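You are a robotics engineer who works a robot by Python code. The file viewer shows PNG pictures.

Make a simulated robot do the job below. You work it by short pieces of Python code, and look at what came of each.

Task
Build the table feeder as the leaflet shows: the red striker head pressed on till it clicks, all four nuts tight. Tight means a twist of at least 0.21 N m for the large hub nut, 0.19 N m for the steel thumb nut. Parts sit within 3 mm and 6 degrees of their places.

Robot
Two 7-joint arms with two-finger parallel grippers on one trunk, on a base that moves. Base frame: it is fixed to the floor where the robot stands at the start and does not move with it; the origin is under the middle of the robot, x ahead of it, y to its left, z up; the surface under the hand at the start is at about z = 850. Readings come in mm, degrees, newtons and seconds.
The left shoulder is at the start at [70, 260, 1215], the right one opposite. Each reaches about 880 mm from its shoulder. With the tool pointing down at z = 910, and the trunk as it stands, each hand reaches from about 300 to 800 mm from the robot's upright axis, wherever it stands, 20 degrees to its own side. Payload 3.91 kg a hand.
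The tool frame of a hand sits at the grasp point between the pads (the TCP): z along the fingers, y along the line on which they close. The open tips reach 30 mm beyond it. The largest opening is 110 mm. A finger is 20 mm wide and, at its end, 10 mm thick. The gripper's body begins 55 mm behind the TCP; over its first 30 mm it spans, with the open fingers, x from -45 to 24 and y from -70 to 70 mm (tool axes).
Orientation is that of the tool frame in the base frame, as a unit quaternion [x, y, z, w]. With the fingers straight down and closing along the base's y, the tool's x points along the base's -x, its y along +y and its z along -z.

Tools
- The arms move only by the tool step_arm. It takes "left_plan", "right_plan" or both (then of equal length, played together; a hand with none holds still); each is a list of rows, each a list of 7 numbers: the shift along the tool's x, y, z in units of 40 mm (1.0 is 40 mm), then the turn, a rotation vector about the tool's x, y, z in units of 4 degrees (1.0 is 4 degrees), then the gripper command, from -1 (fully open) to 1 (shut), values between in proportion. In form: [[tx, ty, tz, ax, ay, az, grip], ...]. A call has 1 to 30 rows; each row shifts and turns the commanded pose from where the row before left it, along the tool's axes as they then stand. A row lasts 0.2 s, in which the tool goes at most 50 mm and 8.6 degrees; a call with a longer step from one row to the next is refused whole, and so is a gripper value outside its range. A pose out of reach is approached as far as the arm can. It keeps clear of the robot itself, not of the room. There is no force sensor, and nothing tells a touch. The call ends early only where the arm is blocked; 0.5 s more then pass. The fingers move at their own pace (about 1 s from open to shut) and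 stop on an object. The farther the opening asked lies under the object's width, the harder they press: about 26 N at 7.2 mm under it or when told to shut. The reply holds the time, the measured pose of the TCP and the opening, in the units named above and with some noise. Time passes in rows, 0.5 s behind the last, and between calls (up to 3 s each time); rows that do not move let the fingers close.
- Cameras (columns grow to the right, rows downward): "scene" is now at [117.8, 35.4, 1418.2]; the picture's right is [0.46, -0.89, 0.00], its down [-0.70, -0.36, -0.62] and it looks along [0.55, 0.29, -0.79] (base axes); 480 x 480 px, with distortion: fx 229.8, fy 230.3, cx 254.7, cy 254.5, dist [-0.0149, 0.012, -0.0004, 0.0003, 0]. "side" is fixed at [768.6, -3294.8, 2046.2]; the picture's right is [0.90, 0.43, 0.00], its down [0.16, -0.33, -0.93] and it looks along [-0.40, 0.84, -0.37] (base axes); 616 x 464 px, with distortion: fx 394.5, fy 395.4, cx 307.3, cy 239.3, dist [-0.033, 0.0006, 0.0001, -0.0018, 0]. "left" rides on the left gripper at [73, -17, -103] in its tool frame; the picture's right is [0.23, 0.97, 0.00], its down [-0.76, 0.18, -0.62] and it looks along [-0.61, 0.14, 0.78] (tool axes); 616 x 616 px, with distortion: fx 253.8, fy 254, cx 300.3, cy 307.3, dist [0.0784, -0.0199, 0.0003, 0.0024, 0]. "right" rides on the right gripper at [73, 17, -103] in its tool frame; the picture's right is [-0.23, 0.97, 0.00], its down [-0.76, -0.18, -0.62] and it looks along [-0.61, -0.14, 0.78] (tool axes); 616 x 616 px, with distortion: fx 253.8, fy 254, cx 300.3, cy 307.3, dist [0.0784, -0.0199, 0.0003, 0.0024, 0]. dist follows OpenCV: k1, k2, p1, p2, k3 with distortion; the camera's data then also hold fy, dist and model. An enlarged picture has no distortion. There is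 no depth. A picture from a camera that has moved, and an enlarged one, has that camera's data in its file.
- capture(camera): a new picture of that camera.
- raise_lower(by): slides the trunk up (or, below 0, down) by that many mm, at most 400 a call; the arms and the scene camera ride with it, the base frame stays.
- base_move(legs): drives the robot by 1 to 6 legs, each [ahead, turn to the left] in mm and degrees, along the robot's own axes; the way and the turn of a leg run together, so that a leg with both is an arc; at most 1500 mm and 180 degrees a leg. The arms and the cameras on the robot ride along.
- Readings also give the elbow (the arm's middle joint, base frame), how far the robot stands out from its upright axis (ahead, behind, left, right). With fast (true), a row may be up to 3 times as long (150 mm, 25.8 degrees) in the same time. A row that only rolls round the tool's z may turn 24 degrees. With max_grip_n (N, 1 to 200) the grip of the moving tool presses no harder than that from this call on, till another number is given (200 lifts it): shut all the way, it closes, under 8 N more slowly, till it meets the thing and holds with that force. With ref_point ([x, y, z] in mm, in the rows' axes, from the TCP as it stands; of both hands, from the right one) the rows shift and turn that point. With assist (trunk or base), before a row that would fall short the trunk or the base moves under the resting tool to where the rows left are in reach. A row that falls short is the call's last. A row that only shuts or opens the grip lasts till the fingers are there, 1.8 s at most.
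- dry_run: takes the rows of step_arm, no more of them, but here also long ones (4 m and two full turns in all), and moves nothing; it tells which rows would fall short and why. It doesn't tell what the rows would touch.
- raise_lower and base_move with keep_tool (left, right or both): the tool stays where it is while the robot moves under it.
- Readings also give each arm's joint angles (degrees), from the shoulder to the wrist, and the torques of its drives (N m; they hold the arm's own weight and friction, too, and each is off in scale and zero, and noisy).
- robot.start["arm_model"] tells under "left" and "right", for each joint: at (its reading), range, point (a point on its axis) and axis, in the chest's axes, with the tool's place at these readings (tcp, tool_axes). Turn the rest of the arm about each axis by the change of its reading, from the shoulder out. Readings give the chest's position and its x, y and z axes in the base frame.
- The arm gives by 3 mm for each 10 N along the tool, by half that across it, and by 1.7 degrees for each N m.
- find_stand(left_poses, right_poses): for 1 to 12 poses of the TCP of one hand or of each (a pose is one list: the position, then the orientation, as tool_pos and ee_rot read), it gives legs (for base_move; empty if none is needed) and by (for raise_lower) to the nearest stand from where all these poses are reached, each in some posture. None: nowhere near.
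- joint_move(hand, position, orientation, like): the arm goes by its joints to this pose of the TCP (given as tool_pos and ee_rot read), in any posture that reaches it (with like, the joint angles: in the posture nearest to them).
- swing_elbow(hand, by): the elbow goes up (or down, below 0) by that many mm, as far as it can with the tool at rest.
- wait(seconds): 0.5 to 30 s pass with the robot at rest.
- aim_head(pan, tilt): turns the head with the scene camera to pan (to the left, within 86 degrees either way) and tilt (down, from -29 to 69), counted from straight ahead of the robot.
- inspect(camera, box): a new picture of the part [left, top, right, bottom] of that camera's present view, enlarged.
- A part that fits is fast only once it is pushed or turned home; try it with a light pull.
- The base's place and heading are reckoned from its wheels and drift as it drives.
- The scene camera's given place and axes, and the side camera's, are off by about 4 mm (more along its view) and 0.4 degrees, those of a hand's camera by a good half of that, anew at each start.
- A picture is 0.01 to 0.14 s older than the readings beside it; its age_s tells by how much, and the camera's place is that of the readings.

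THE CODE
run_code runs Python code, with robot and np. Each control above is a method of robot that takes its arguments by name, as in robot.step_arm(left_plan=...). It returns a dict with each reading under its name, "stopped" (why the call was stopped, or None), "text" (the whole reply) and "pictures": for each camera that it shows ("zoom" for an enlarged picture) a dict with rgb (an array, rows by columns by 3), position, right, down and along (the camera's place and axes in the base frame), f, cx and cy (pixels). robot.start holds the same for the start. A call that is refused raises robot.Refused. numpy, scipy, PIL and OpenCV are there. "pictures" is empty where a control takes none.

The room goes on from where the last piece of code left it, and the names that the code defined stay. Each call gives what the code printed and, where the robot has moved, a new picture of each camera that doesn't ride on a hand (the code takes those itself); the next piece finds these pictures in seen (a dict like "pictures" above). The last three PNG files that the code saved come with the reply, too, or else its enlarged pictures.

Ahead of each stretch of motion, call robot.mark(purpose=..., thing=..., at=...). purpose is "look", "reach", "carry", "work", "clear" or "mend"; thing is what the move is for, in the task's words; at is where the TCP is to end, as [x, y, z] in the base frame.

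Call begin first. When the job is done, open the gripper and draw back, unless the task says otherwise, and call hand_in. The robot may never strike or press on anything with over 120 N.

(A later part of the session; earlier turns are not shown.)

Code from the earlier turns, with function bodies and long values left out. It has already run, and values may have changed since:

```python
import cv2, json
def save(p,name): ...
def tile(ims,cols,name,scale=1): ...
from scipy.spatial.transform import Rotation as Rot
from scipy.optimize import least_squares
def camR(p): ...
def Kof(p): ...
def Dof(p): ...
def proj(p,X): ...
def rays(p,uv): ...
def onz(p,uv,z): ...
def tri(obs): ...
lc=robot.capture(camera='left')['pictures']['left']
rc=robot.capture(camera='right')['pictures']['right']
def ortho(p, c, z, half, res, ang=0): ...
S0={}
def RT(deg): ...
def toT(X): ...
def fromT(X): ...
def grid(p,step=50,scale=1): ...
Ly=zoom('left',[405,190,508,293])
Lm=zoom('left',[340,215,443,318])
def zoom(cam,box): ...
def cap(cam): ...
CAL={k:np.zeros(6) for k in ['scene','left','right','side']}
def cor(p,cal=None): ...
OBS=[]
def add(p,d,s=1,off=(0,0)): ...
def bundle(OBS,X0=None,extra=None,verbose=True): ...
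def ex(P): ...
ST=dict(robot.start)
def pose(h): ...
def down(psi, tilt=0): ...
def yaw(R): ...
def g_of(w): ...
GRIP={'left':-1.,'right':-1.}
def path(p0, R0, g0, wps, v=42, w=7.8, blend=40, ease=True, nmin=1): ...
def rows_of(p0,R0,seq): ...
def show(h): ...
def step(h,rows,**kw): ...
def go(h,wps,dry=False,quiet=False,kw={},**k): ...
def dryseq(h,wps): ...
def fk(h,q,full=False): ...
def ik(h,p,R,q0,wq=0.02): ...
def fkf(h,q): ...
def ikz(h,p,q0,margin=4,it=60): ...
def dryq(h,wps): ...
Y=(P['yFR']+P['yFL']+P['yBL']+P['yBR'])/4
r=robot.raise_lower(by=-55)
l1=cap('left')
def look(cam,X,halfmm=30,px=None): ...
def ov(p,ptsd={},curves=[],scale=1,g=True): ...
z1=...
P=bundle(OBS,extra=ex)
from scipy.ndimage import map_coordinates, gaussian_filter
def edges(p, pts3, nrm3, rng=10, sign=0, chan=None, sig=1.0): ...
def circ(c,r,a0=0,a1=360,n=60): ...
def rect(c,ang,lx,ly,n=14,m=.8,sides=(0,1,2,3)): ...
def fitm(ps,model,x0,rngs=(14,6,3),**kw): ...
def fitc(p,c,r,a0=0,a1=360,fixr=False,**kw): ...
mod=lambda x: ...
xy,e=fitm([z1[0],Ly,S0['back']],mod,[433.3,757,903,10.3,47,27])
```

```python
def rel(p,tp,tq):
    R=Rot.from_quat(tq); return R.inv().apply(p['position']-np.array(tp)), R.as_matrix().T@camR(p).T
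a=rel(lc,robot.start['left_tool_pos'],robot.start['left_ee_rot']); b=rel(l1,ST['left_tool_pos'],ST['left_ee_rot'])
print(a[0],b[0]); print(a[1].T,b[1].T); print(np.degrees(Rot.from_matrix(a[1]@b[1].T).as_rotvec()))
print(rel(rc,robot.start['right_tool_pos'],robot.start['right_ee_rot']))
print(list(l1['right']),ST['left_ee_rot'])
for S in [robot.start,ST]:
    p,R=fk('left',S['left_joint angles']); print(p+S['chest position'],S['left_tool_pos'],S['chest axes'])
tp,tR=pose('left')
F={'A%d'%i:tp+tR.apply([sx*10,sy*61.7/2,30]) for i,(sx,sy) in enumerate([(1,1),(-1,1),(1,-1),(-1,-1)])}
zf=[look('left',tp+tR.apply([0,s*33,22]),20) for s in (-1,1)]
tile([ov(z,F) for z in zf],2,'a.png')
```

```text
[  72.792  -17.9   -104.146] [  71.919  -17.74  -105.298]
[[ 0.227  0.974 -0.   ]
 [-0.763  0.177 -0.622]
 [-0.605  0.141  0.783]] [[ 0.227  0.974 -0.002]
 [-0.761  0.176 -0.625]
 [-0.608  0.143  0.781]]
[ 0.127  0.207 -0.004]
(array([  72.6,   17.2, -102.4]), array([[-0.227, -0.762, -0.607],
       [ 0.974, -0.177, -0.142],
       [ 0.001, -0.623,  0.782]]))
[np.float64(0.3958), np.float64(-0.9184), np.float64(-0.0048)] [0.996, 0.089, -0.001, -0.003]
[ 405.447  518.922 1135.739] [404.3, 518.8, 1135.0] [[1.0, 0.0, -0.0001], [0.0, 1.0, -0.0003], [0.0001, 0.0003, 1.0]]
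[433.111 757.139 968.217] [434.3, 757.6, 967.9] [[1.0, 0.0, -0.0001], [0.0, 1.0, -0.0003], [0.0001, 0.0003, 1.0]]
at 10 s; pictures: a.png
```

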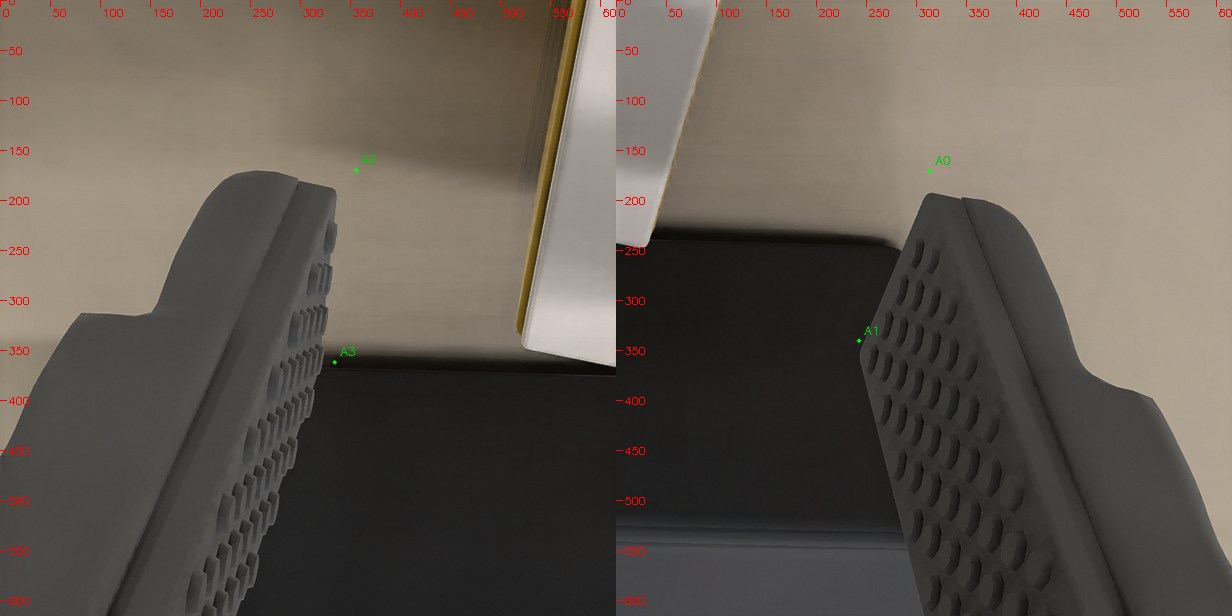

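```python
MP=np.array([73.,-17.05,-103.]); al=np.array([-0.607,0.1417,0.782]); al/=np.linalg.norm(al); ri=np.array([0.2273,0.9738,0]); ri/=np.linalg.norm(ri); MR=np.c_[ri,np.cross(al,ri),al]
def campose(p):
    R=Rot.from_matrix(camR(p).T@MR.T); return np.array(p['position'])-R.apply(MP),R
HIST=[]
CMD=[np.array([433.3,757.3,968.5]),down(10.3)]
def rv(Ra,Rb): return np.degrees((Ra*Rb.inv()).as_rotvec())
def state(tag=''):
    p=cap('left'); pc,Rc=campose(p); pr,Rr=pose('left')
    HIST.append(dict(cmd=(CMD[0].copy(),CMD[1]),cam=(pc,Rc),read=(pr,Rr),q=ST['left_joint angles'],tq=ST['left_joint torques'],chest=ST['chest position'],t=ST['time_s'],tag=tag))
    print(tag,'t',ST['time_s'],'cmd',np.round(CMD[0],1),'%.1f'%yaw(CMD[1]),'| read-cmd',np.round(pr-CMD[0],1),np.round(rv(Rr,CMD[1]),2),'| cam-cmd',np.round(pc-CMD[0],1),np.round(rv(Rc,CMD[1]),2),'| w',ST['left_width'],'\n    q',ST['left_joint angles'],'tq',ST['left_joint torques'],'chest z',ST['chest position'][2])
    return p
def mv(wps,tag='',kw={},pre=[],post=[],**k):
    seq=path(CMD[0],CMD[1],GRIP['left'],wps,**k) if wps else []
    last=seq[-1] if seq else (CMD[0],CMD[1],GRIP['left'])
    seq=[(CMD[0],CMD[1],g) for g in pre]+seq+[(last[0],last[1],g) for g in post]
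    r=step('left',rows_of(CMD[0],CMD[1],seq),**kw)
    if r['stopped']: print(r['text']); CMD[0],CMD[1]=pose('left'); state(tag); raise RuntimeError('stopped')
    CMD[0],CMD[1]=np.array(seq[-1][0]),seq[-1][1]
    return state(tag)
def chk(wps):
    p0,R0=CMD; seq=[(np.array(q[0],float),q[1],GRIP['left']) for q in wps]
    print(robot.dry_run(left_plan=rows_of(p0,R0,seq))['text'])
state('hover')
robot.mark(purpose='reach',thing='yellow block',at=[433.3,757.4,909])
l2=mv([([433.3,757.4,909],down(10.4),g_of(50))],'down+grip',v=22,post=[1])
save(grid(l2,50,1.5),'a.png')
```

```text
hover t 9.8 cmd [433.3 757.3 968.5] 10.3 | read-cmd [ 1.   0.3 -0.6] [ 0.33  0.14 -0.09] | cam-cmd [-0.3  0.6  1.9] [ 0.21  0.21 -0.12] | w 61.7 
    q [-45.6, 132.1, -24.1, 63.5, -18.4, 53.6, -56.3] tq [16.77, 13.75, 1.23, -5.88, -0.18, -0.08, -0.06] chest z 1159.1
down+grip t 11.9 cmd [433.3 757.4 909. ] 10.4 | read-cmd [ 1.1 -0.2  0.2] [-0.01  0.11 -0.07] | cam-cmd [-1.3 -0.7  0.9] [ 0.01  0.07 -0.15] | w 27.4 
    q [-52.9, 128.9, -19.2, 63.1, -15.7, 48.6, -54.6] tq [15.36, 11.81, 1.36, -5.29, 0.06, 0.04, -0.06] chest z 1159.1
at 12 s; pictures: scene, side, a.png
```

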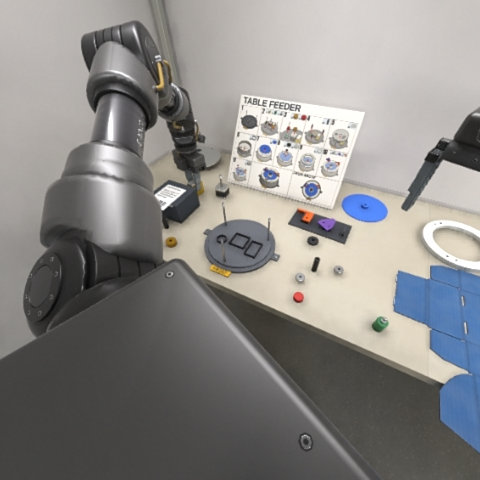

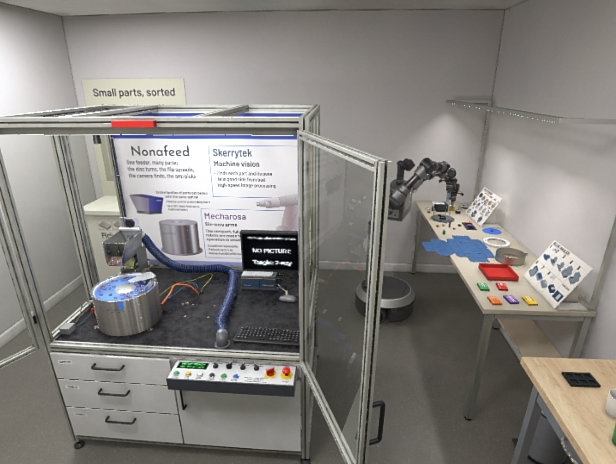

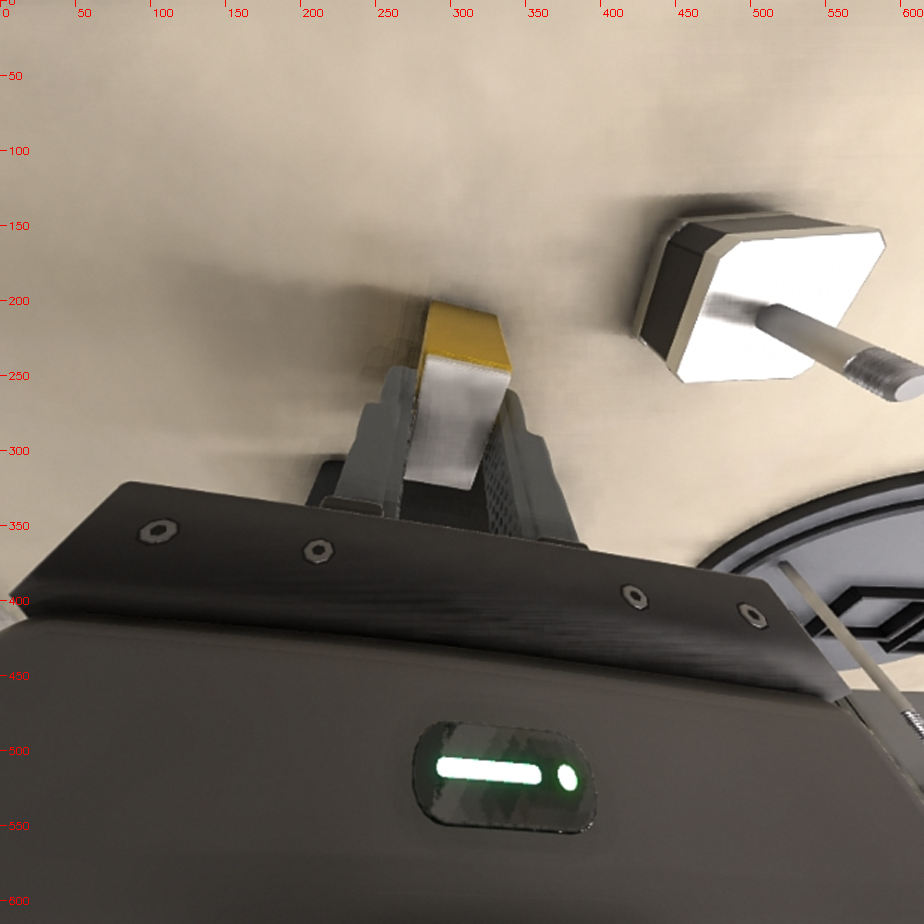

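```python
z2=[look('left',[433,757,885],45),look('left',P['mshaftb']+[0,0,15],40)]
PC=(P['Ftip']+P['Rtip']+P['Ltip'])/3; PC[2]=850.2; PA=21.6
def pl(u,v,z=0,pc=None,pa=None): return (PC if pc is None else pc)+RT(PA if pa is None else pa)@np.array([u,v,z],float)
print(PC,[np.degrees(np.arctan2(*(P[k]-PC)[1::-1])) for k in ['Ftip','Rtip','Ltip']])
for k in ['rectFR','rectBR','rectBL','rectFL','sqFR','sqBR','sqBL','sqFL','Lscrew','Rscrew','Fbot']: print(k,np.round((P[k]-PC)@RT(PA),1))
tg=pl(-12,-52,0); print(tg)
robot.mark(purpose='carry',thing='yellow block',at=[tg[0],tg[1],922])
l3=mv([([433.3,757.4,1040],),([tg[0],tg[1],1040],down(PA)),([tg[0],tg[1],952],)],'pocket hover',blend=50)
save(grid(l3,50,1.5),'a.png')
z3=look('left',pl(-5,-40,25),55); save(grid(z3,50,2),'b.png')
```

```text
[386.582 445.12  850.2  ] [np.float64(-158.58285014683506), np.float64(-38.59336803706329), np.float64(81.50608609495033)]
rectFR [-40.4 -69.5  20.3]
rectBR [ 16.2 -69.5  20.2]
rectBL [ 16.5 -34.6  20.1]
rectFL [-40.2 -34.1  20.5]
sqFR [-24.2 -24.8  20. ]
sqBR [ 24.3 -24.7  20.2]
sqBL [24.5 24.2 20.1]
sqFL [-24.4  24.5  20.1]
Lscrew [  0.4 117.7   6.7]
Rscrew [  -0.3 -118.     6.7]
Fbot [-85.5   0.2  13.1]
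[394.567 392.354 850.2  ]
pocket hover t 15.6 cmd [394.6 392.4 952. ] 21.6 | read-cmd [ 0.  -0.3  0.8] [ 0.    0.   -0.17] | cam-cmd [-0.6 -1.3  2.7] [ 0.02 -0.03 -0.1 ] | w 27.4 
    q [-36.9, 133.5, 21.5, 130.3, -50.9, 11.3, -1.9] tq [14.95, 8.38, 4.61, -0.8, -0.19, -0.03, -0.08] chest z 1158.9
at 16 s; pictures: scene, side, a.png, b.png
```

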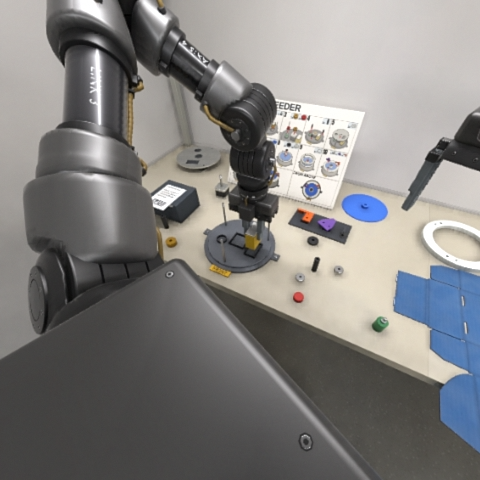

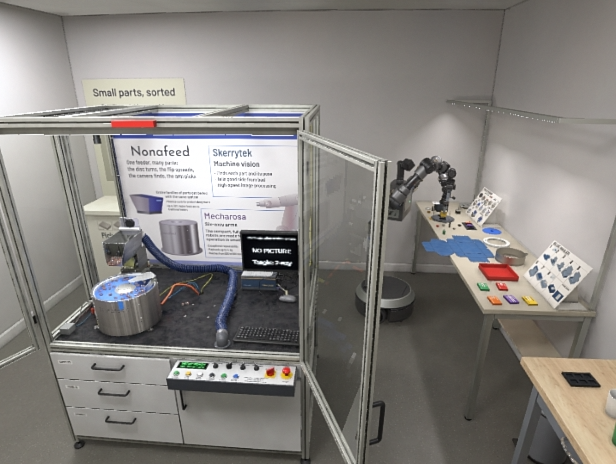

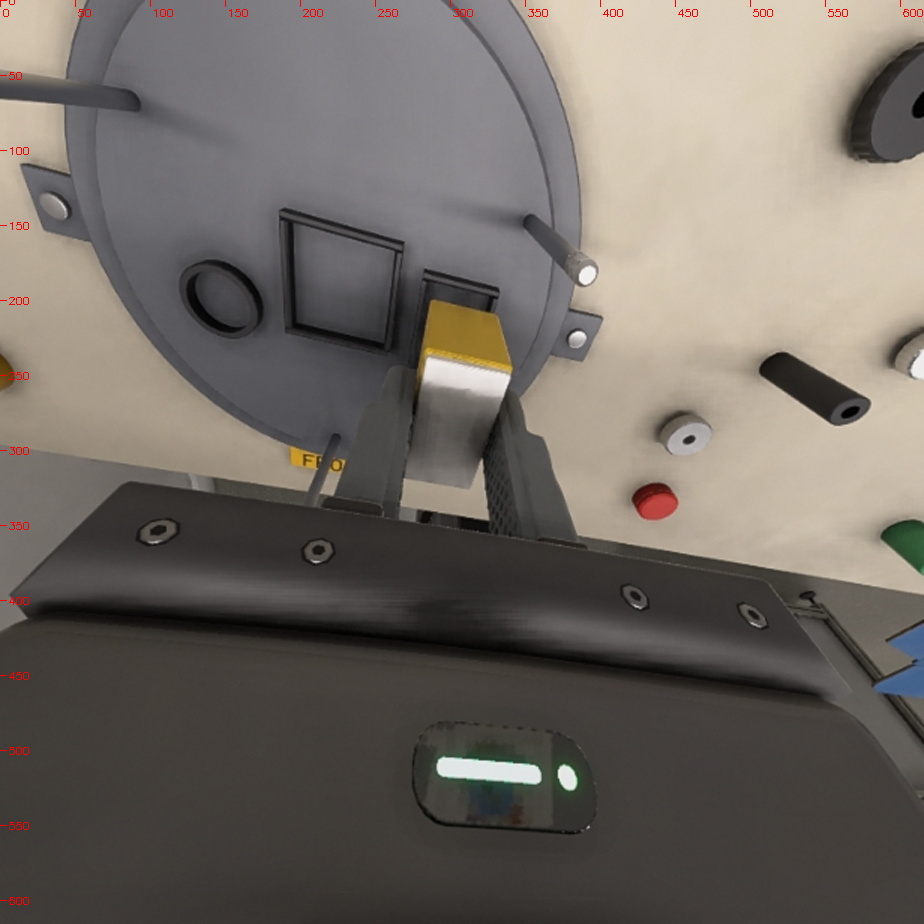

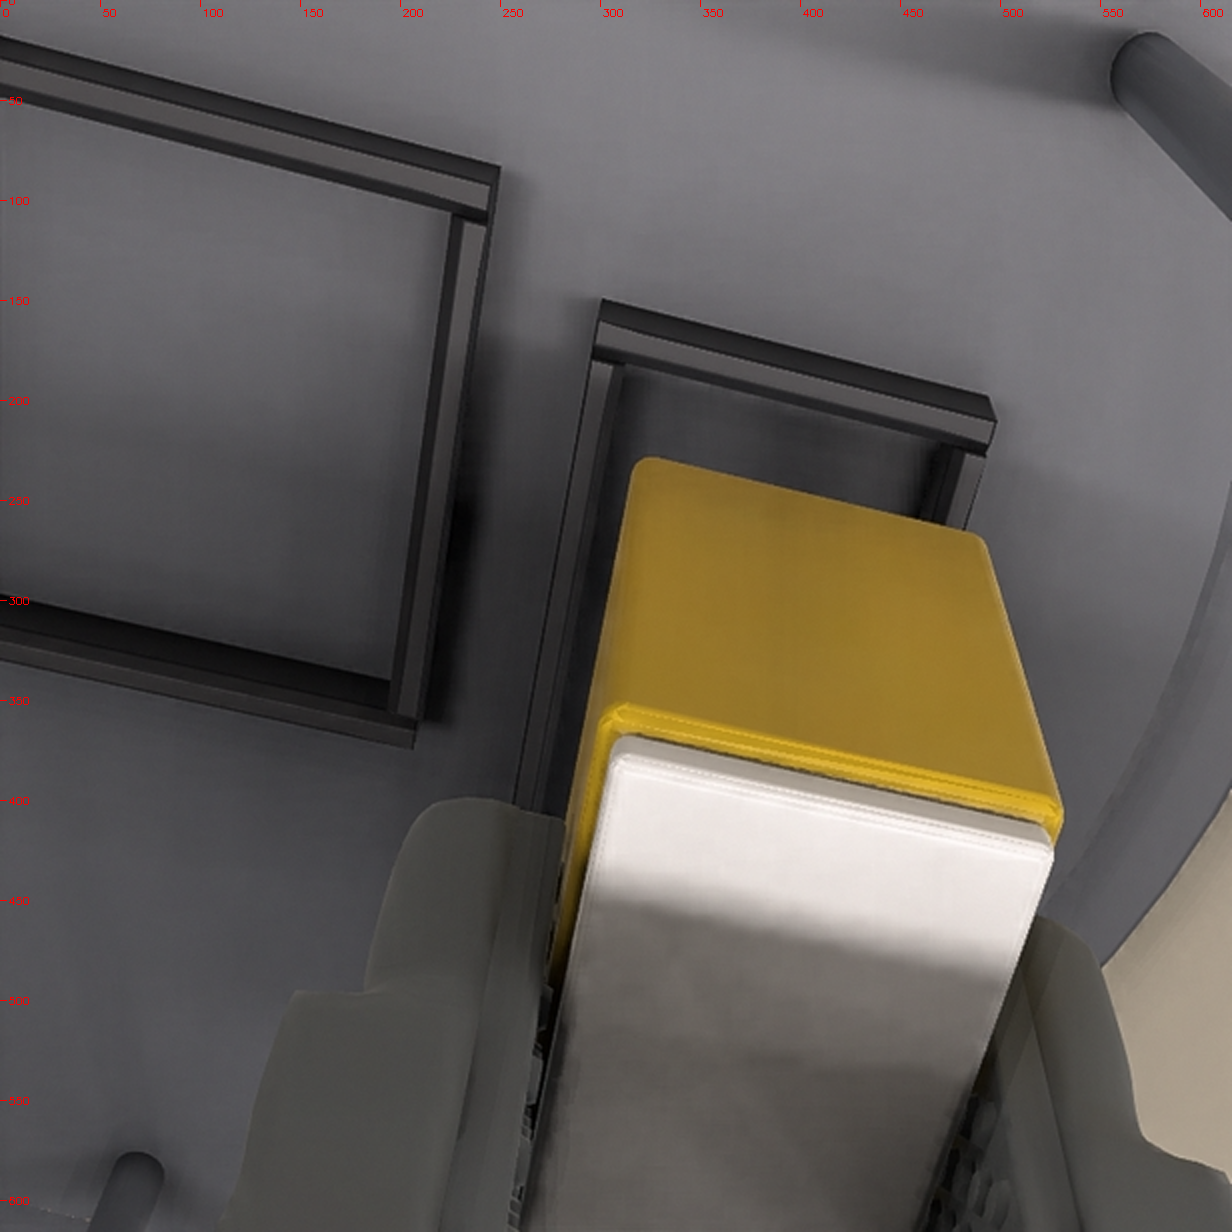

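```python
def feats(cam,d,name='a.png',cols=4,sz=300):
    out={};ims=[]
    for k,(X,r) in d.items():
        z=look(cam,X,r*2.5); pc=cor(z); s=np.linalg.norm(proj(pc,np.array(X)+pc['right'])-proj(pc,X))
        try:
            c,rr,e=fitc(z,np.array(X),r,rngs=(min(1.6,.6*r)*s,max(3,.35*s),2.5)); out[k]=(z,proj(pc,c)[0],c,rr)
            print(k,np.round(c,2),'d',np.round(c-X,2)[:2],'r %.2f'%rr,e)
        except Exception as ex_: print(k,'fail',ex_); c,rr=np.array(X),r
        u=proj(pc,c)[0]; h=max(2.2*r*s,30); k_=sz/(2*h)
        q=crop(z,u,h,sz); im=ov(q,{},[circ(c,rr,n=24)[0]],g=False); cv2.putText(im,k,(4,14),0,.5,(255,0,0),1); ims.append(im)
    tile(ims,cols,name); return out
def crop(z,u,h,sz):
    k=sz/(2*h); M=np.array([[k,0,sz/2-k*u[0]],[0,k,sz/2-k*u[1]]]); q=dict(z)
    q['rgb']=cv2.warpAffine(z['rgb'],M,(sz,sz),flags=cv2.INTER_CUBIC); q['f']=z['f']*k; q['cx']=k*z['cx']+M[0,2]; q['cy']=k*z['cy']+M[1,2]; return q
f3=feats('left',dict(Rtip=(P['Rtip'],2.1),Lscrew=(P['Lscrew'],3.8),Rscrew=(P['Rscrew'],3.8),nut1=(P['nut1'],3.2),sp2=(P['sp2'],3.6),red=(P['red'],12)))
z3b=[look('left',pl(0,0,20),38),look('left',pl(-17,54,20),25),look('left',P['Lbot'],20),look('left',P['Fbot'],20)]
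tile([ov(z,P) for z in z3b],2,'b.png')
```

```text
Rtip [453.8  391.72 950.29] d [-0.06  0.29] r 1.99 (0.22, 60)
Lscrew [343.06 555.31 856.93] d [-0.58  0.6 ] r 4.48 (0.57, 49)
Rscrew [429.53 335.82 856.93] d [-0.16  0.5 ] r 4.31 (0.28, 54)
nut1 [423.86 239.61 863.19] d [-0.13  0.71] r 3.36 (0.04, 60)
sp2 [477.12 233.1  899.  ] d [-0.03  0.46] r 3.36 (0.03, 60)
red [376.8  203.64 860.6 ] d [-0.33  0.3 ] r 12.79 (0.49, 58)
at 16 s; pictures: a.png, b.png
```

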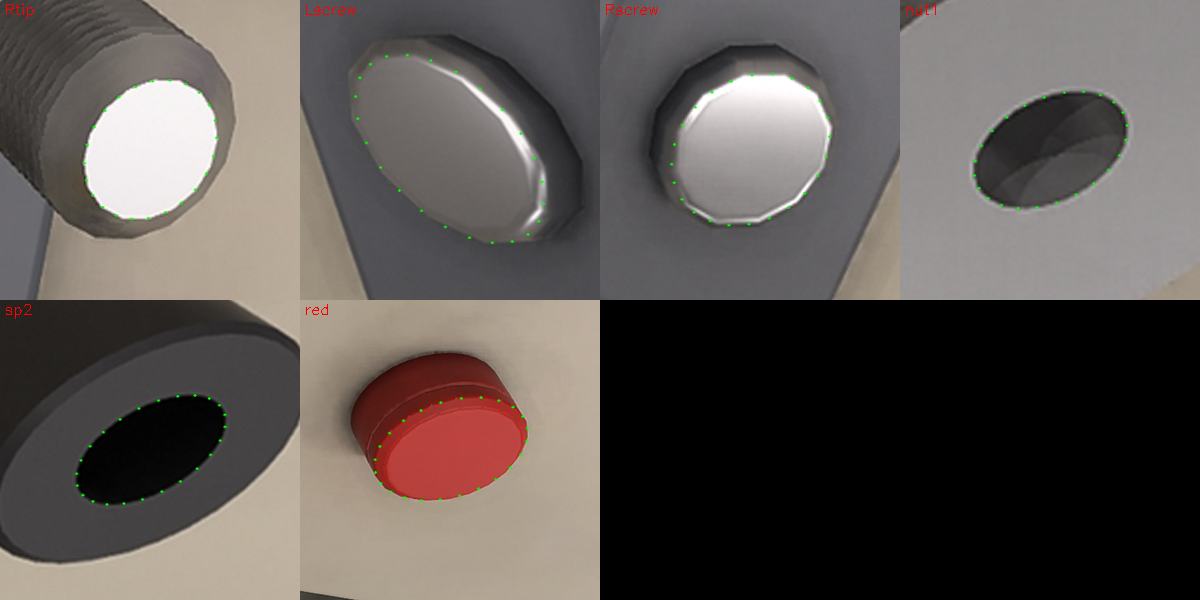

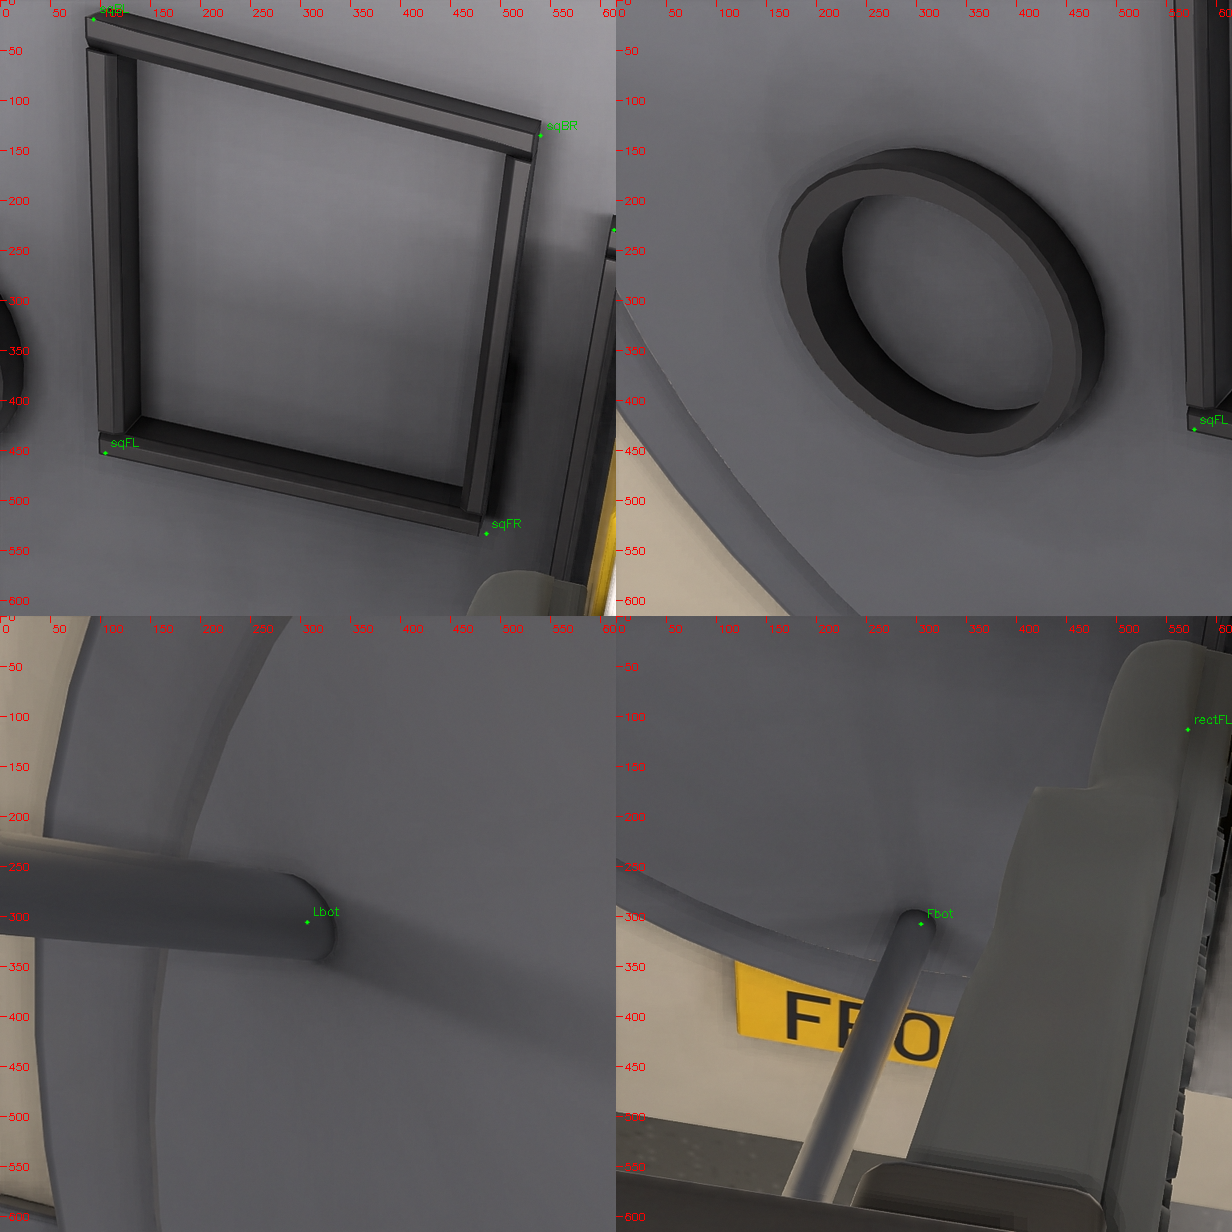

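```python
VC={}
def vkey(p): return (p['cam'],)+tuple(np.round(p['position'],1))
def cor(p,cal=None,vc=None):
    d=(cal or CAL)[p['cam']]; R=camR(p)
    R2=Rot.from_rotvec(np.radians(d[:3])).as_matrix()@R; pos=np.array(p['position'])+R.T@d[3:]
    w=(VC if vc is None else vc).get(vkey(p))
    if w is not None:
        Q=Rot.from_rotvec(np.radians(w[:3])).as_matrix(); piv=pos+R[2]*125*(p['cam'] in('left','right'))
        R2=R2@Q.T; pos=piv+Q@(pos-piv)+w[3:]
    q=dict(p); q['right'],q['down'],q['along']=R2; q['position']=pos
    return q
from scipy.sparse import lil_matrix
def bundle(OBS,extra=None,verbose=True,sv=(.08,.08,.08,.5,.5,.5)):
    cnt={}
    for p,k,_ in OBS: cnt.setdefault(k,set()).add(vkey(p))
    names=sorted(k for k in cnt if len(cnt[k])>1); ob=[o for o in OBS if o[1] in names]
    X=np.array([tri([(cor(p),uv) for p,k,uv in ob if k==n])[0] for n in names])
    cams=list(CAL); views=sorted({vkey(p) for p,_,_ in ob if p['cam']!='side'}); nc=6*len(cams); nv=6*len(views)
    x0=np.r_[np.concatenate([CAL[c] for c in cams]),np.concatenate([VC.get(v,np.zeros(6)) for v in views]),X.ravel()]
    sig={'scene':[.25,.25,.25,2.5,2.5,4],'side':[.25,.25,.25,2.5,2.5,4],'left':[.15,.15,.15,1.5,1.5,3],'right':[.15,.15,.15,1.5,1.5,3]}
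    # observations as normalised rays in the given camera frame, grouped by view
    G={}
    for p,k,uv in ob:
        d=rays(p,uv)[0]@camR(p).T; g=G.setdefault(vkey(p),[p,[],[],[]]); g[1].append(names.index(k)); g[2].append(d[:2]/d[2]); g[3].append(min(p['f'],1600))
    def f(x,det=False):
        cal={c:x[6*i:6*i+6] for i,c in enumerate(cams)}; vc={v:x[nc+6*i:nc+6*i+6] for i,v in enumerate(views)}; X=x[nc+nv:].reshape(-1,3); r=[];D=[]
        for p,ii,nn,ff in G.values():
            q=cor(p,cal,vc); c=(X[ii]-q['position'])@np.array([q['right'],q['down'],q['along']]).T
            e=(c[:,:2]/c[:,2:]-np.array(nn))*np.array(ff)[:,None]; r.append(e.ravel()/0.8)
            if det: D+=[(p['cam'],names[i],ee) for i,ee in zip(ii,e)]
        for c in cams: r.append(cal[c]/sig[c])
        for v in views: r.append(vc[v]/sv)
        if extra: r.append(extra(dict(zip(names,X))))
        return D if det else np.concatenate(r)
    s=least_squares(f,x0,loss='soft_l1',f_scale=2,max_nfev=40)
    for i,c in enumerate(cams): CAL[c]=s.x[6*i:6*i+6]
    for i,v in enumerate(views): VC[v]=s.x[nc+6*i:nc+6*i+6]
    if verbose:
        print({c:np.round(CAL[c],2) for c in cams[:2]}); print([(c,n,np.round(e,1)) for c,n,e in f(s.x,True) if np.linalg.norm(e)>2.5])
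        for v in views: print([v[0]]+[float(a) for a in v[1:]],np.round(VC[v],2))
    return dict(zip(names,s.x[nc+nv:].reshape(-1,3)))
def addf(f,keys=None):
    for k,v in f.items():
        if keys is None or k in keys: OBS.append((v[0],k,v[1]))
addf(f3,['Rtip','nut1','sp2'])
add(z3b[0],dict(sqBL=[86,18],sqBR=[537,135],sqFL=[99,454],sqFR=[480,536]))
add(z3b[2],dict(Lbot=[296,917]),1,(0,616)); add(z3b[3],dict(Fbot=[915,927]),1,(616,616))
add(z3,dict(rectBL=[599,321],rectBR=[997,421],Rbot=[1150,76]),2)
P=bundle(OBS,extra=ex)
PC=(P['Ftip']+P['Rtip']+P['Ltip'])/3; print(PC,[np.linalg.norm(P[k]-PC) for k in ['Ftip','Rtip','Ltip']],[np.degrees(np.arctan2(*(P[k]-PC)[1::-1])) for k in ['Ftip','Rtip','Ltip']]); PC[2]-=100
for k in ['rectFR','rectBR','rectBL','rectFL','sqFR','sqBR','sqBL','sqFL','Lscrew','Rscrew','Fbot']: print(k,np.round((P[k]-PC)@RT(PA),1))
def topl(X): return (np.array(X)-PC)@RT(PA)
pc=cor(z3)
for zb in [41,42,43,44]:
    print(zb,np.round(topl(onz(pc,np.array([[700,465],[950,525],[632,470],[988,545]])/2,PC[2]+zb)),2).tolist())
print('pocket inner',np.round(topl(onz(pc,np.array([[625,372],[943,447]])/2,PC[2]+18.5)),2).tolist())
print('top',np.round(topl(onz(pc,np.array([[617,757],[1052,852],[530,1200],[915,1215]])/2,PC[2]+95.5)),2).tolist())
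```

```text
{'scene': array([-0.15,  0.03, -0.11, -2.61, -1.88, -0.24]), 'left': array([-0.06, -0.06, -0.06, -0.06, -1.56,  4.37])}
[('scene', 'red', array([0.1, 3. ]))]
['left', 331.3, 500.9, 1239.0] [ 0.06  0.01  0.04 -0.06 -0.05  0.21]
['left', 455.6, 433.6, 1057.7] [ 0.   -0.06  0.03 -0.12  0.01 -0.42]
['left', 502.2, 787.2, 1073.2] [ 0.04  0.05 -0.09  0.12 -0.07  0.02]
['right', 381.3, 70.3, 1338.7] [-0.04  0.01 -0.02  0.03 -0.01  0.12]
['scene', 117.8, 35.4, 1418.2] [ 0.02 -0.01 -0.01  0.    0.11  0.05]
[386.442 445.465 950.737] [np.float64(85.89127257153368), np.float64(85.89034546561764), np.float64(85.94958971101138)] [np.float64(-158.4841122661302), np.float64(-38.52939495312678), np.float64(81.49271085722327)]
rectFR [-40.3 -69.3  20.3]
rectBR [ 16.3 -69.4  20.1]
rectBL [ 16.4 -34.6  20. ]
rectFL [-40.2 -34.   20.5]
sqFR [-24.3 -24.6  20.2]
sqBR [ 24.3 -24.7  20.1]
sqBL [24.5 24.3 20.2]
sqFL [-24.4  24.5  20.2]
Lscrew [  0.3 117.8   6.7]
Rscrew [  -0.3 -117.8    6.7]
Fbot [-85.5   0.3  13.3]
41 [[12.88, -44.38, 41.0], [12.88, -64.46, 41.0], [11.33, -39.35, 41.0], [12.07, -67.83, 41.0]]
42 [[13.16, -44.34, 42.0], [13.16, -64.29, 42.0], [11.62, -39.34, 42.0], [12.36, -67.64, 42.0]]
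43 [[13.44, -44.29, 43.0], [13.44, -64.11, 43.0], [11.91, -39.32, 43.0], [12.65, -67.44, 43.0]]
44 [[13.72, -44.24, 44.0], [13.72, -63.94, 44.0], [12.2, -39.3, 44.0], [12.93, -67.25, 44.0]]
pocket inner [[12.56, -37.59, 18.5], [12.8, -65.82, 18.5]]
top [[11.87, -40.61, 95.5], [11.86, -66.12, 95.5], [-19.26, -40.82, 95.5], [-14.79, -65.63, 95.5]]
at 16 s; pictures: none, as the robot has not moved
```

```python
PA=21.5
d=RT(PA)@np.array([-0.1,1.5,0]); t0=CMD[0]+d
l4=mv([(t0+[0,0,-16],),(t0+[0,0,-30.2],)],'in pocket',v=9,blend=4)
z4=look('left',pl(-5,-45,25),45); save(grid(z4,50,1.5),'a.png')
s4=look('scene',pl(-12,-52,30),50); save(grid(s4,50,1.5),'b.png')
```

```text
in pocket t 17.0 cmd [393.9 393.7 921.8] 21.6 | read-cmd [ 0.3 -1.2  0.8] [-0.13  0.09 -0.17] | cam-cmd [-1.  -0.9  2.6] [-0.11  0.24 -0.12] | w 27.4 
    q [-42.0, 133.0, 21.1, 129.5, -48.8, 7.0, -2.8] tq [15.16, 8.48, 4.94, -1.95, -0.23, -0.69, -0.05] chest z 1158.9
at 17 s; pictures: scene, side, a.png, b.png
```

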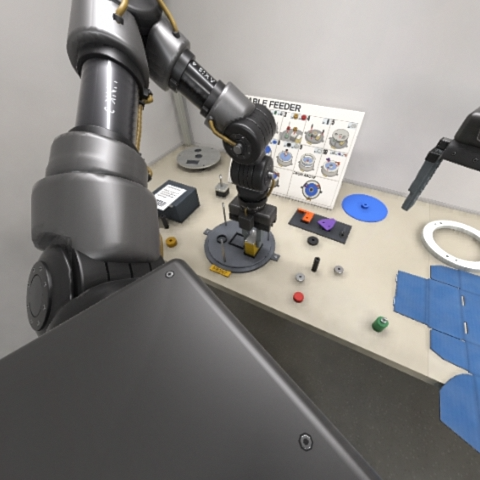

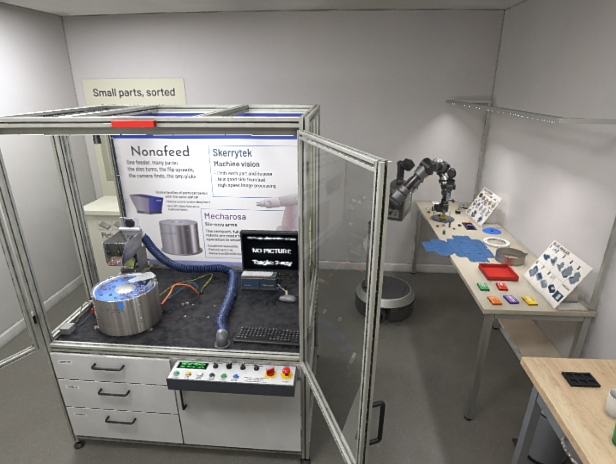

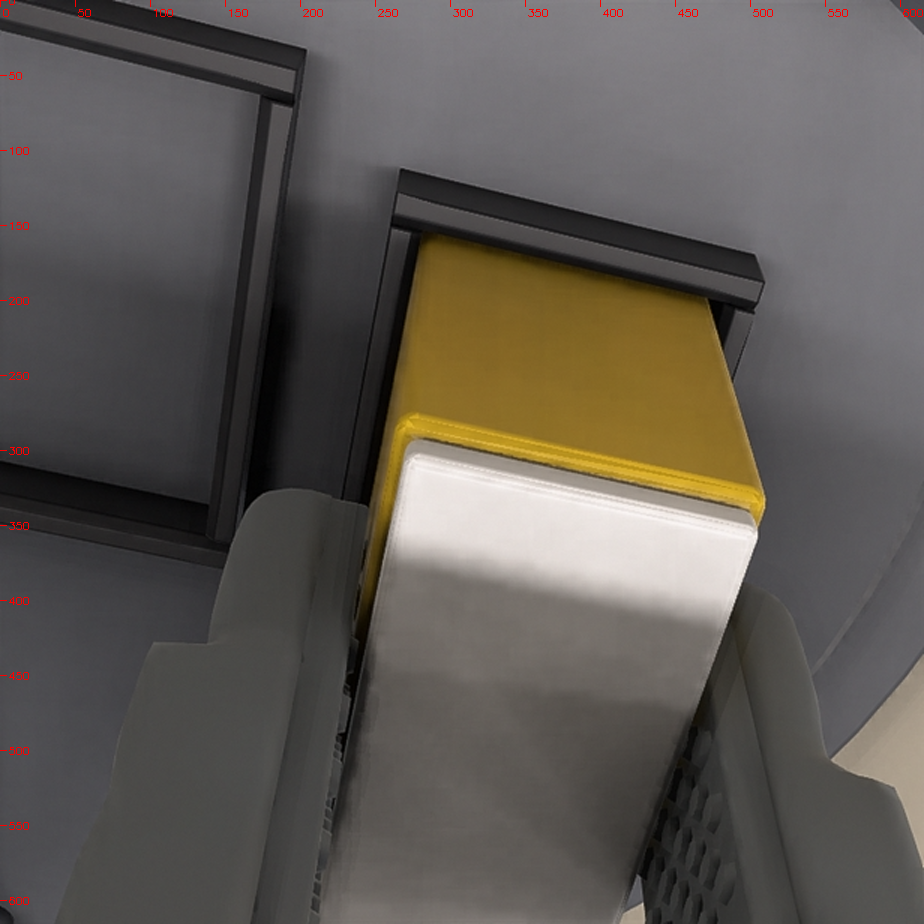

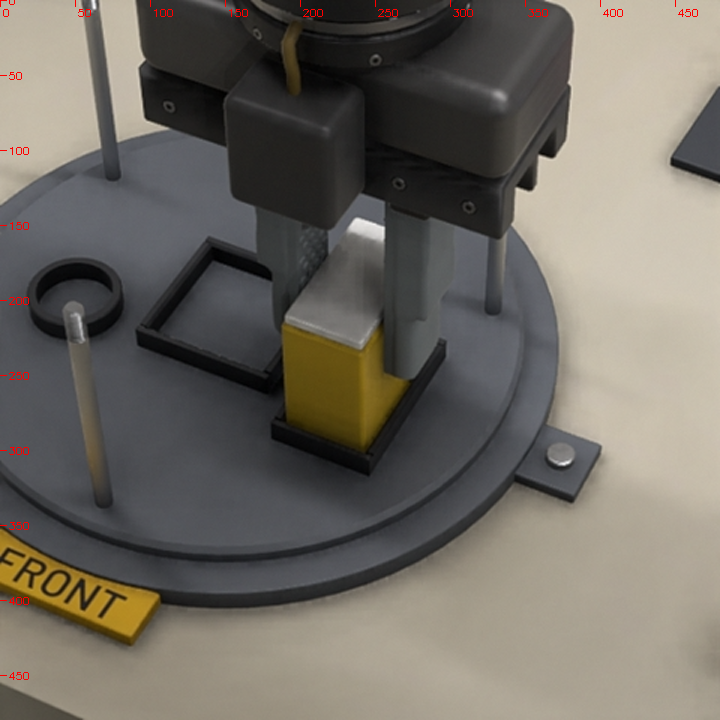

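```python
modm=lambda x:rect([x[0],x[1],x[2]],x[3],x[4],x[4],m=.65)
xm,e=fitm([z1[1],z2[1],Lm],modm,[500,682,889,21,40]); print(xm,e)
tile([ov(z,{},[modm(xm)[0]]) for z in [z1[1],z2[1],Lm]],3,'b.png')
OFF=np.array([-0.8,-1.0,2.0])
robot.mark(purpose='clear',thing='yellow block',at=[394,394,1000])
mv([(CMD[0]+[0,0,78],None,g_of(50))],'up',pre=[g_of(44)],v=36) if False else None
gm=np.array([xm[0],xm[1],897.])
chk([(CMD[0]+[0,0,90],CMD[1]),((gm[0],gm[1],1000),down(xm[3]+90)),(gm,down(xm[3]+90))])
```

```text
[499.589 682.384 888.478  25.365  41.392] (0.28, 100)
every row is in reach
at 17 s; pictures: scene, side, b.png
```

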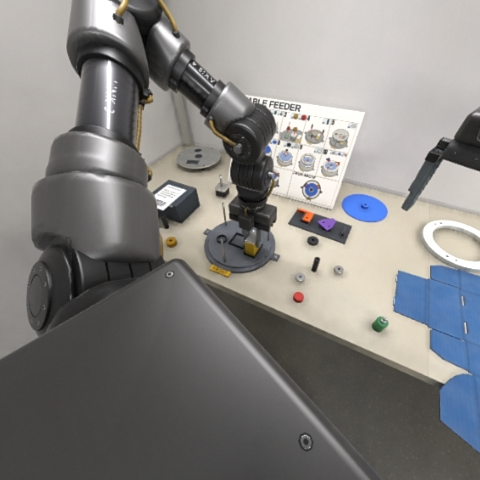

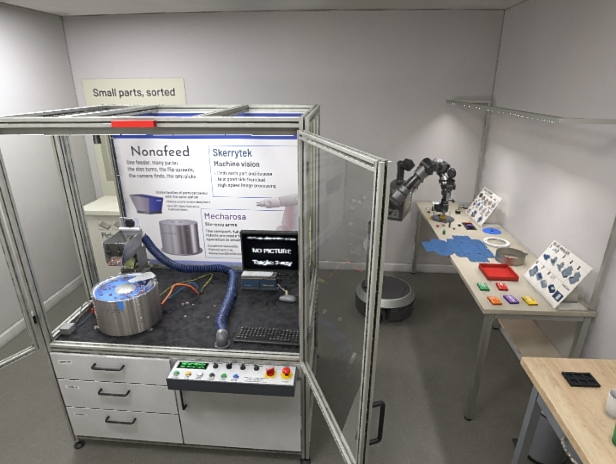

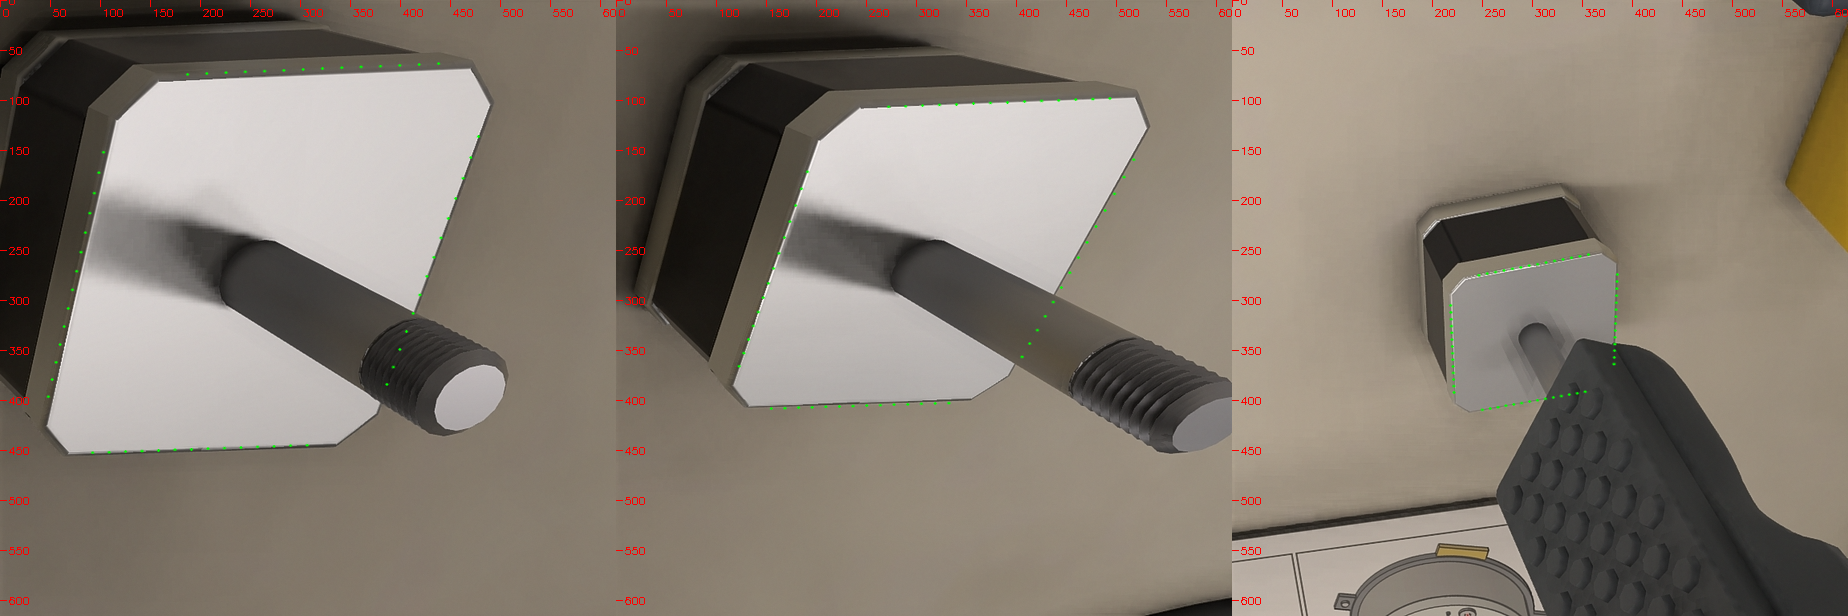

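```python
robot.mark(purpose='reach',thing='motor',at=[499.7,682.2,897])
l5=mv([(CMD[0]+[0,0,85],None,g_of(50)),((499.7,682.2,1005),down(115.4),g_of(70)),((500.2,682.7,938),)],'motor hover',pre=[g_of(44)],blend=40)
f5=feats('left',dict(mtip=(P['mtip'],2.9)))
z5=look('left',[499.7,682.2,895],40)
x5,e=fitm([z5],lambda x:rect([x[0],x[1],889],x[2],x[3],x[3],m=.65),[499.7,682.2,25.4,40.5]); print(x5,e)
tile([grid(l5),ov(z5,{},[rect([x5[0],x5[1],889],x5[2],x5[3],x5[3],m=.65)[0]])],2,'b.png')
print(campose(l5)[0],pose('left')[0])
```

```text
motor hover t 21.4 cmd [500.2 682.7 938. ] 115.4 | read-cmd [ 0.  -0.2  0.8] [-0.04  0.16 -0.24] | cam-cmd [ 0.3 -1.5  2.4] [-0.17  0.21 -0.08] | w 70.0 
    q [-56.7, 129.0, 14.5, 59.7, -55.4, 40.9, 33.1] tq [18.81, 9.92, 3.84, -3.64, -0.07, -0.04, -0.15] chest z 1158.9
mtip [499.76 682.25 933.88] d [0.17 0.09] r 3.90 (0.24, 55)
[500.24  681.42   25.319  40.73 ] (0.24, 47)
[500.55  681.202 940.401] [500.2 682.5 938.8]
at 21 s; pictures: scene, side, a.png, b.png
```

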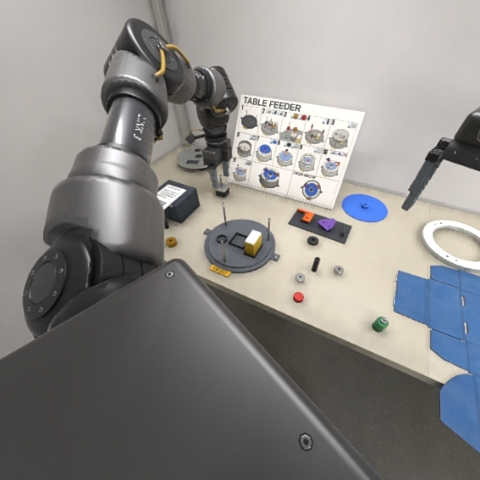

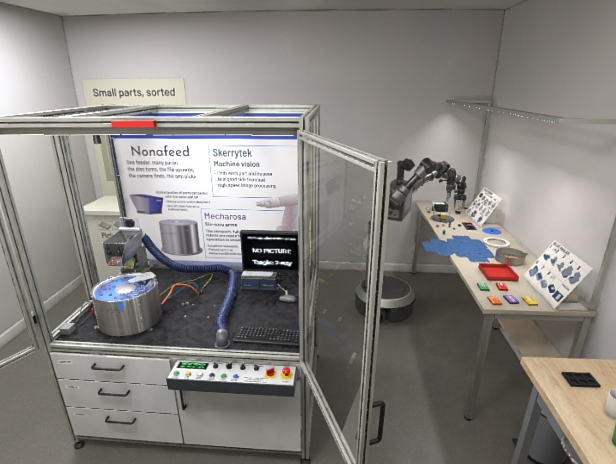

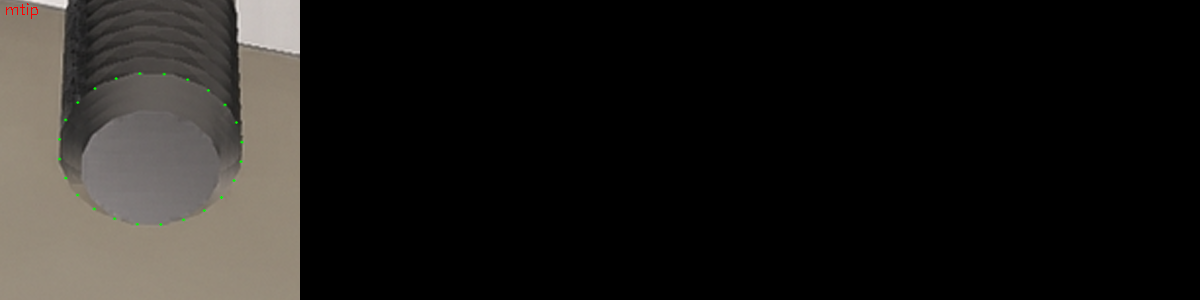

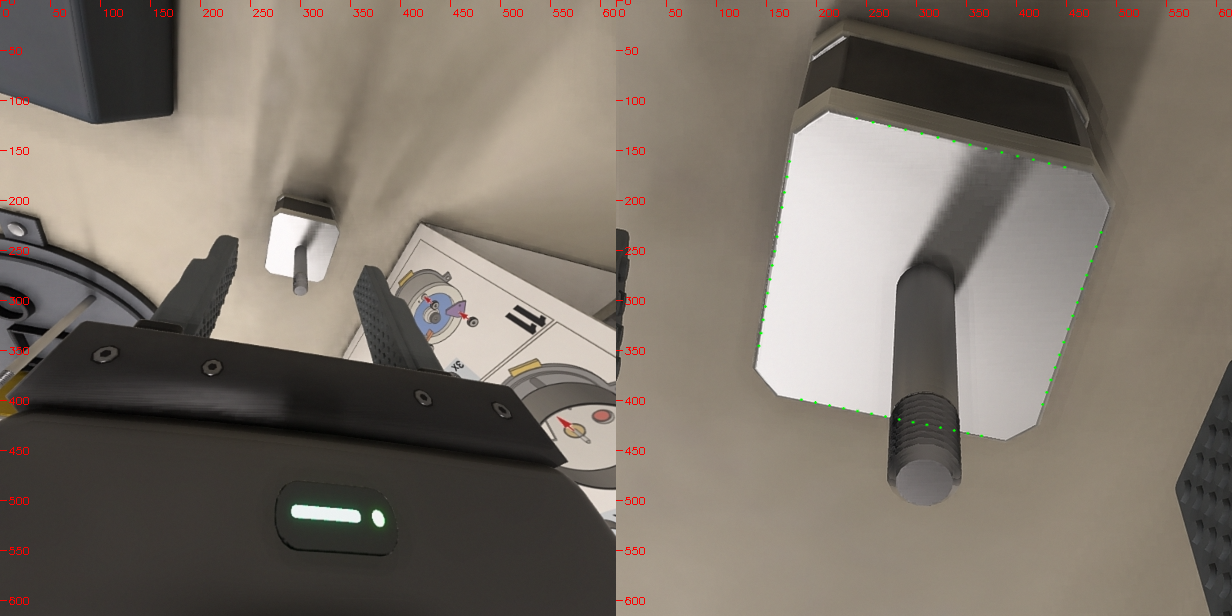

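```python
l6=mv([((499.9,682.9,896),None,g_of(60))],'grip motor',v=22,post=[1])
assert 38<ST['left_width']<44
zg=look('left',[499.9,682,895],40)
tg=pl(0,0,0)
robot.mark(purpose='carry',thing='motor',at=[tg[0],tg[1],909])
l7=mv([(CMD[0]*[1,1,0]+[0,0,1025],),([tg[0]+.6,tg[1]+1,1025],down(PA+90+.1)),([tg[0]+.6,tg[1]+1,936],)],'motor over pocket',blend=40)
save(grid(l7,50,1.5),'a.png')
z7=look('left',pl(0,8,45),45); save(grid(z7,50,2),'b.png')
```

```text
grip motor t 23.9 cmd [499.9 682.9 896. ] 115.4 | read-cmd [-0.2  0.1  1.9] [-0.04  0.16 -0.24] | cam-cmd [-0.   0.5  1.1] [-0.01  0.11 -0.15] | w 41.4 
    q [-62.2, 127.5, 16.9, 59.9, -51.1, 38.2, 35.4] tq [18.13, 8.83, 3.62, -3.88, -0.18, -0.25, -0.08] chest z 1158.9
motor over pocket t 27.2 cmd [387.  446.5 936. ] 111.6 | read-cmd [ 1.8 -1.  -1.1] [0.16 0.44 0.  ] | cam-cmd [ 1.1 -1.2 -0.6] [0.   0.35 0.09] | w 41.4 
    q [-37.0, 123.2, 21.4, 125.6, -59.0, 10.2, 76.7] tq [14.7, 10.44, 6.41, -1.69, -0.32, 0.13, -0.08] chest z 1158.8
at 27 s; pictures: scene, side, a.png, b.png
```

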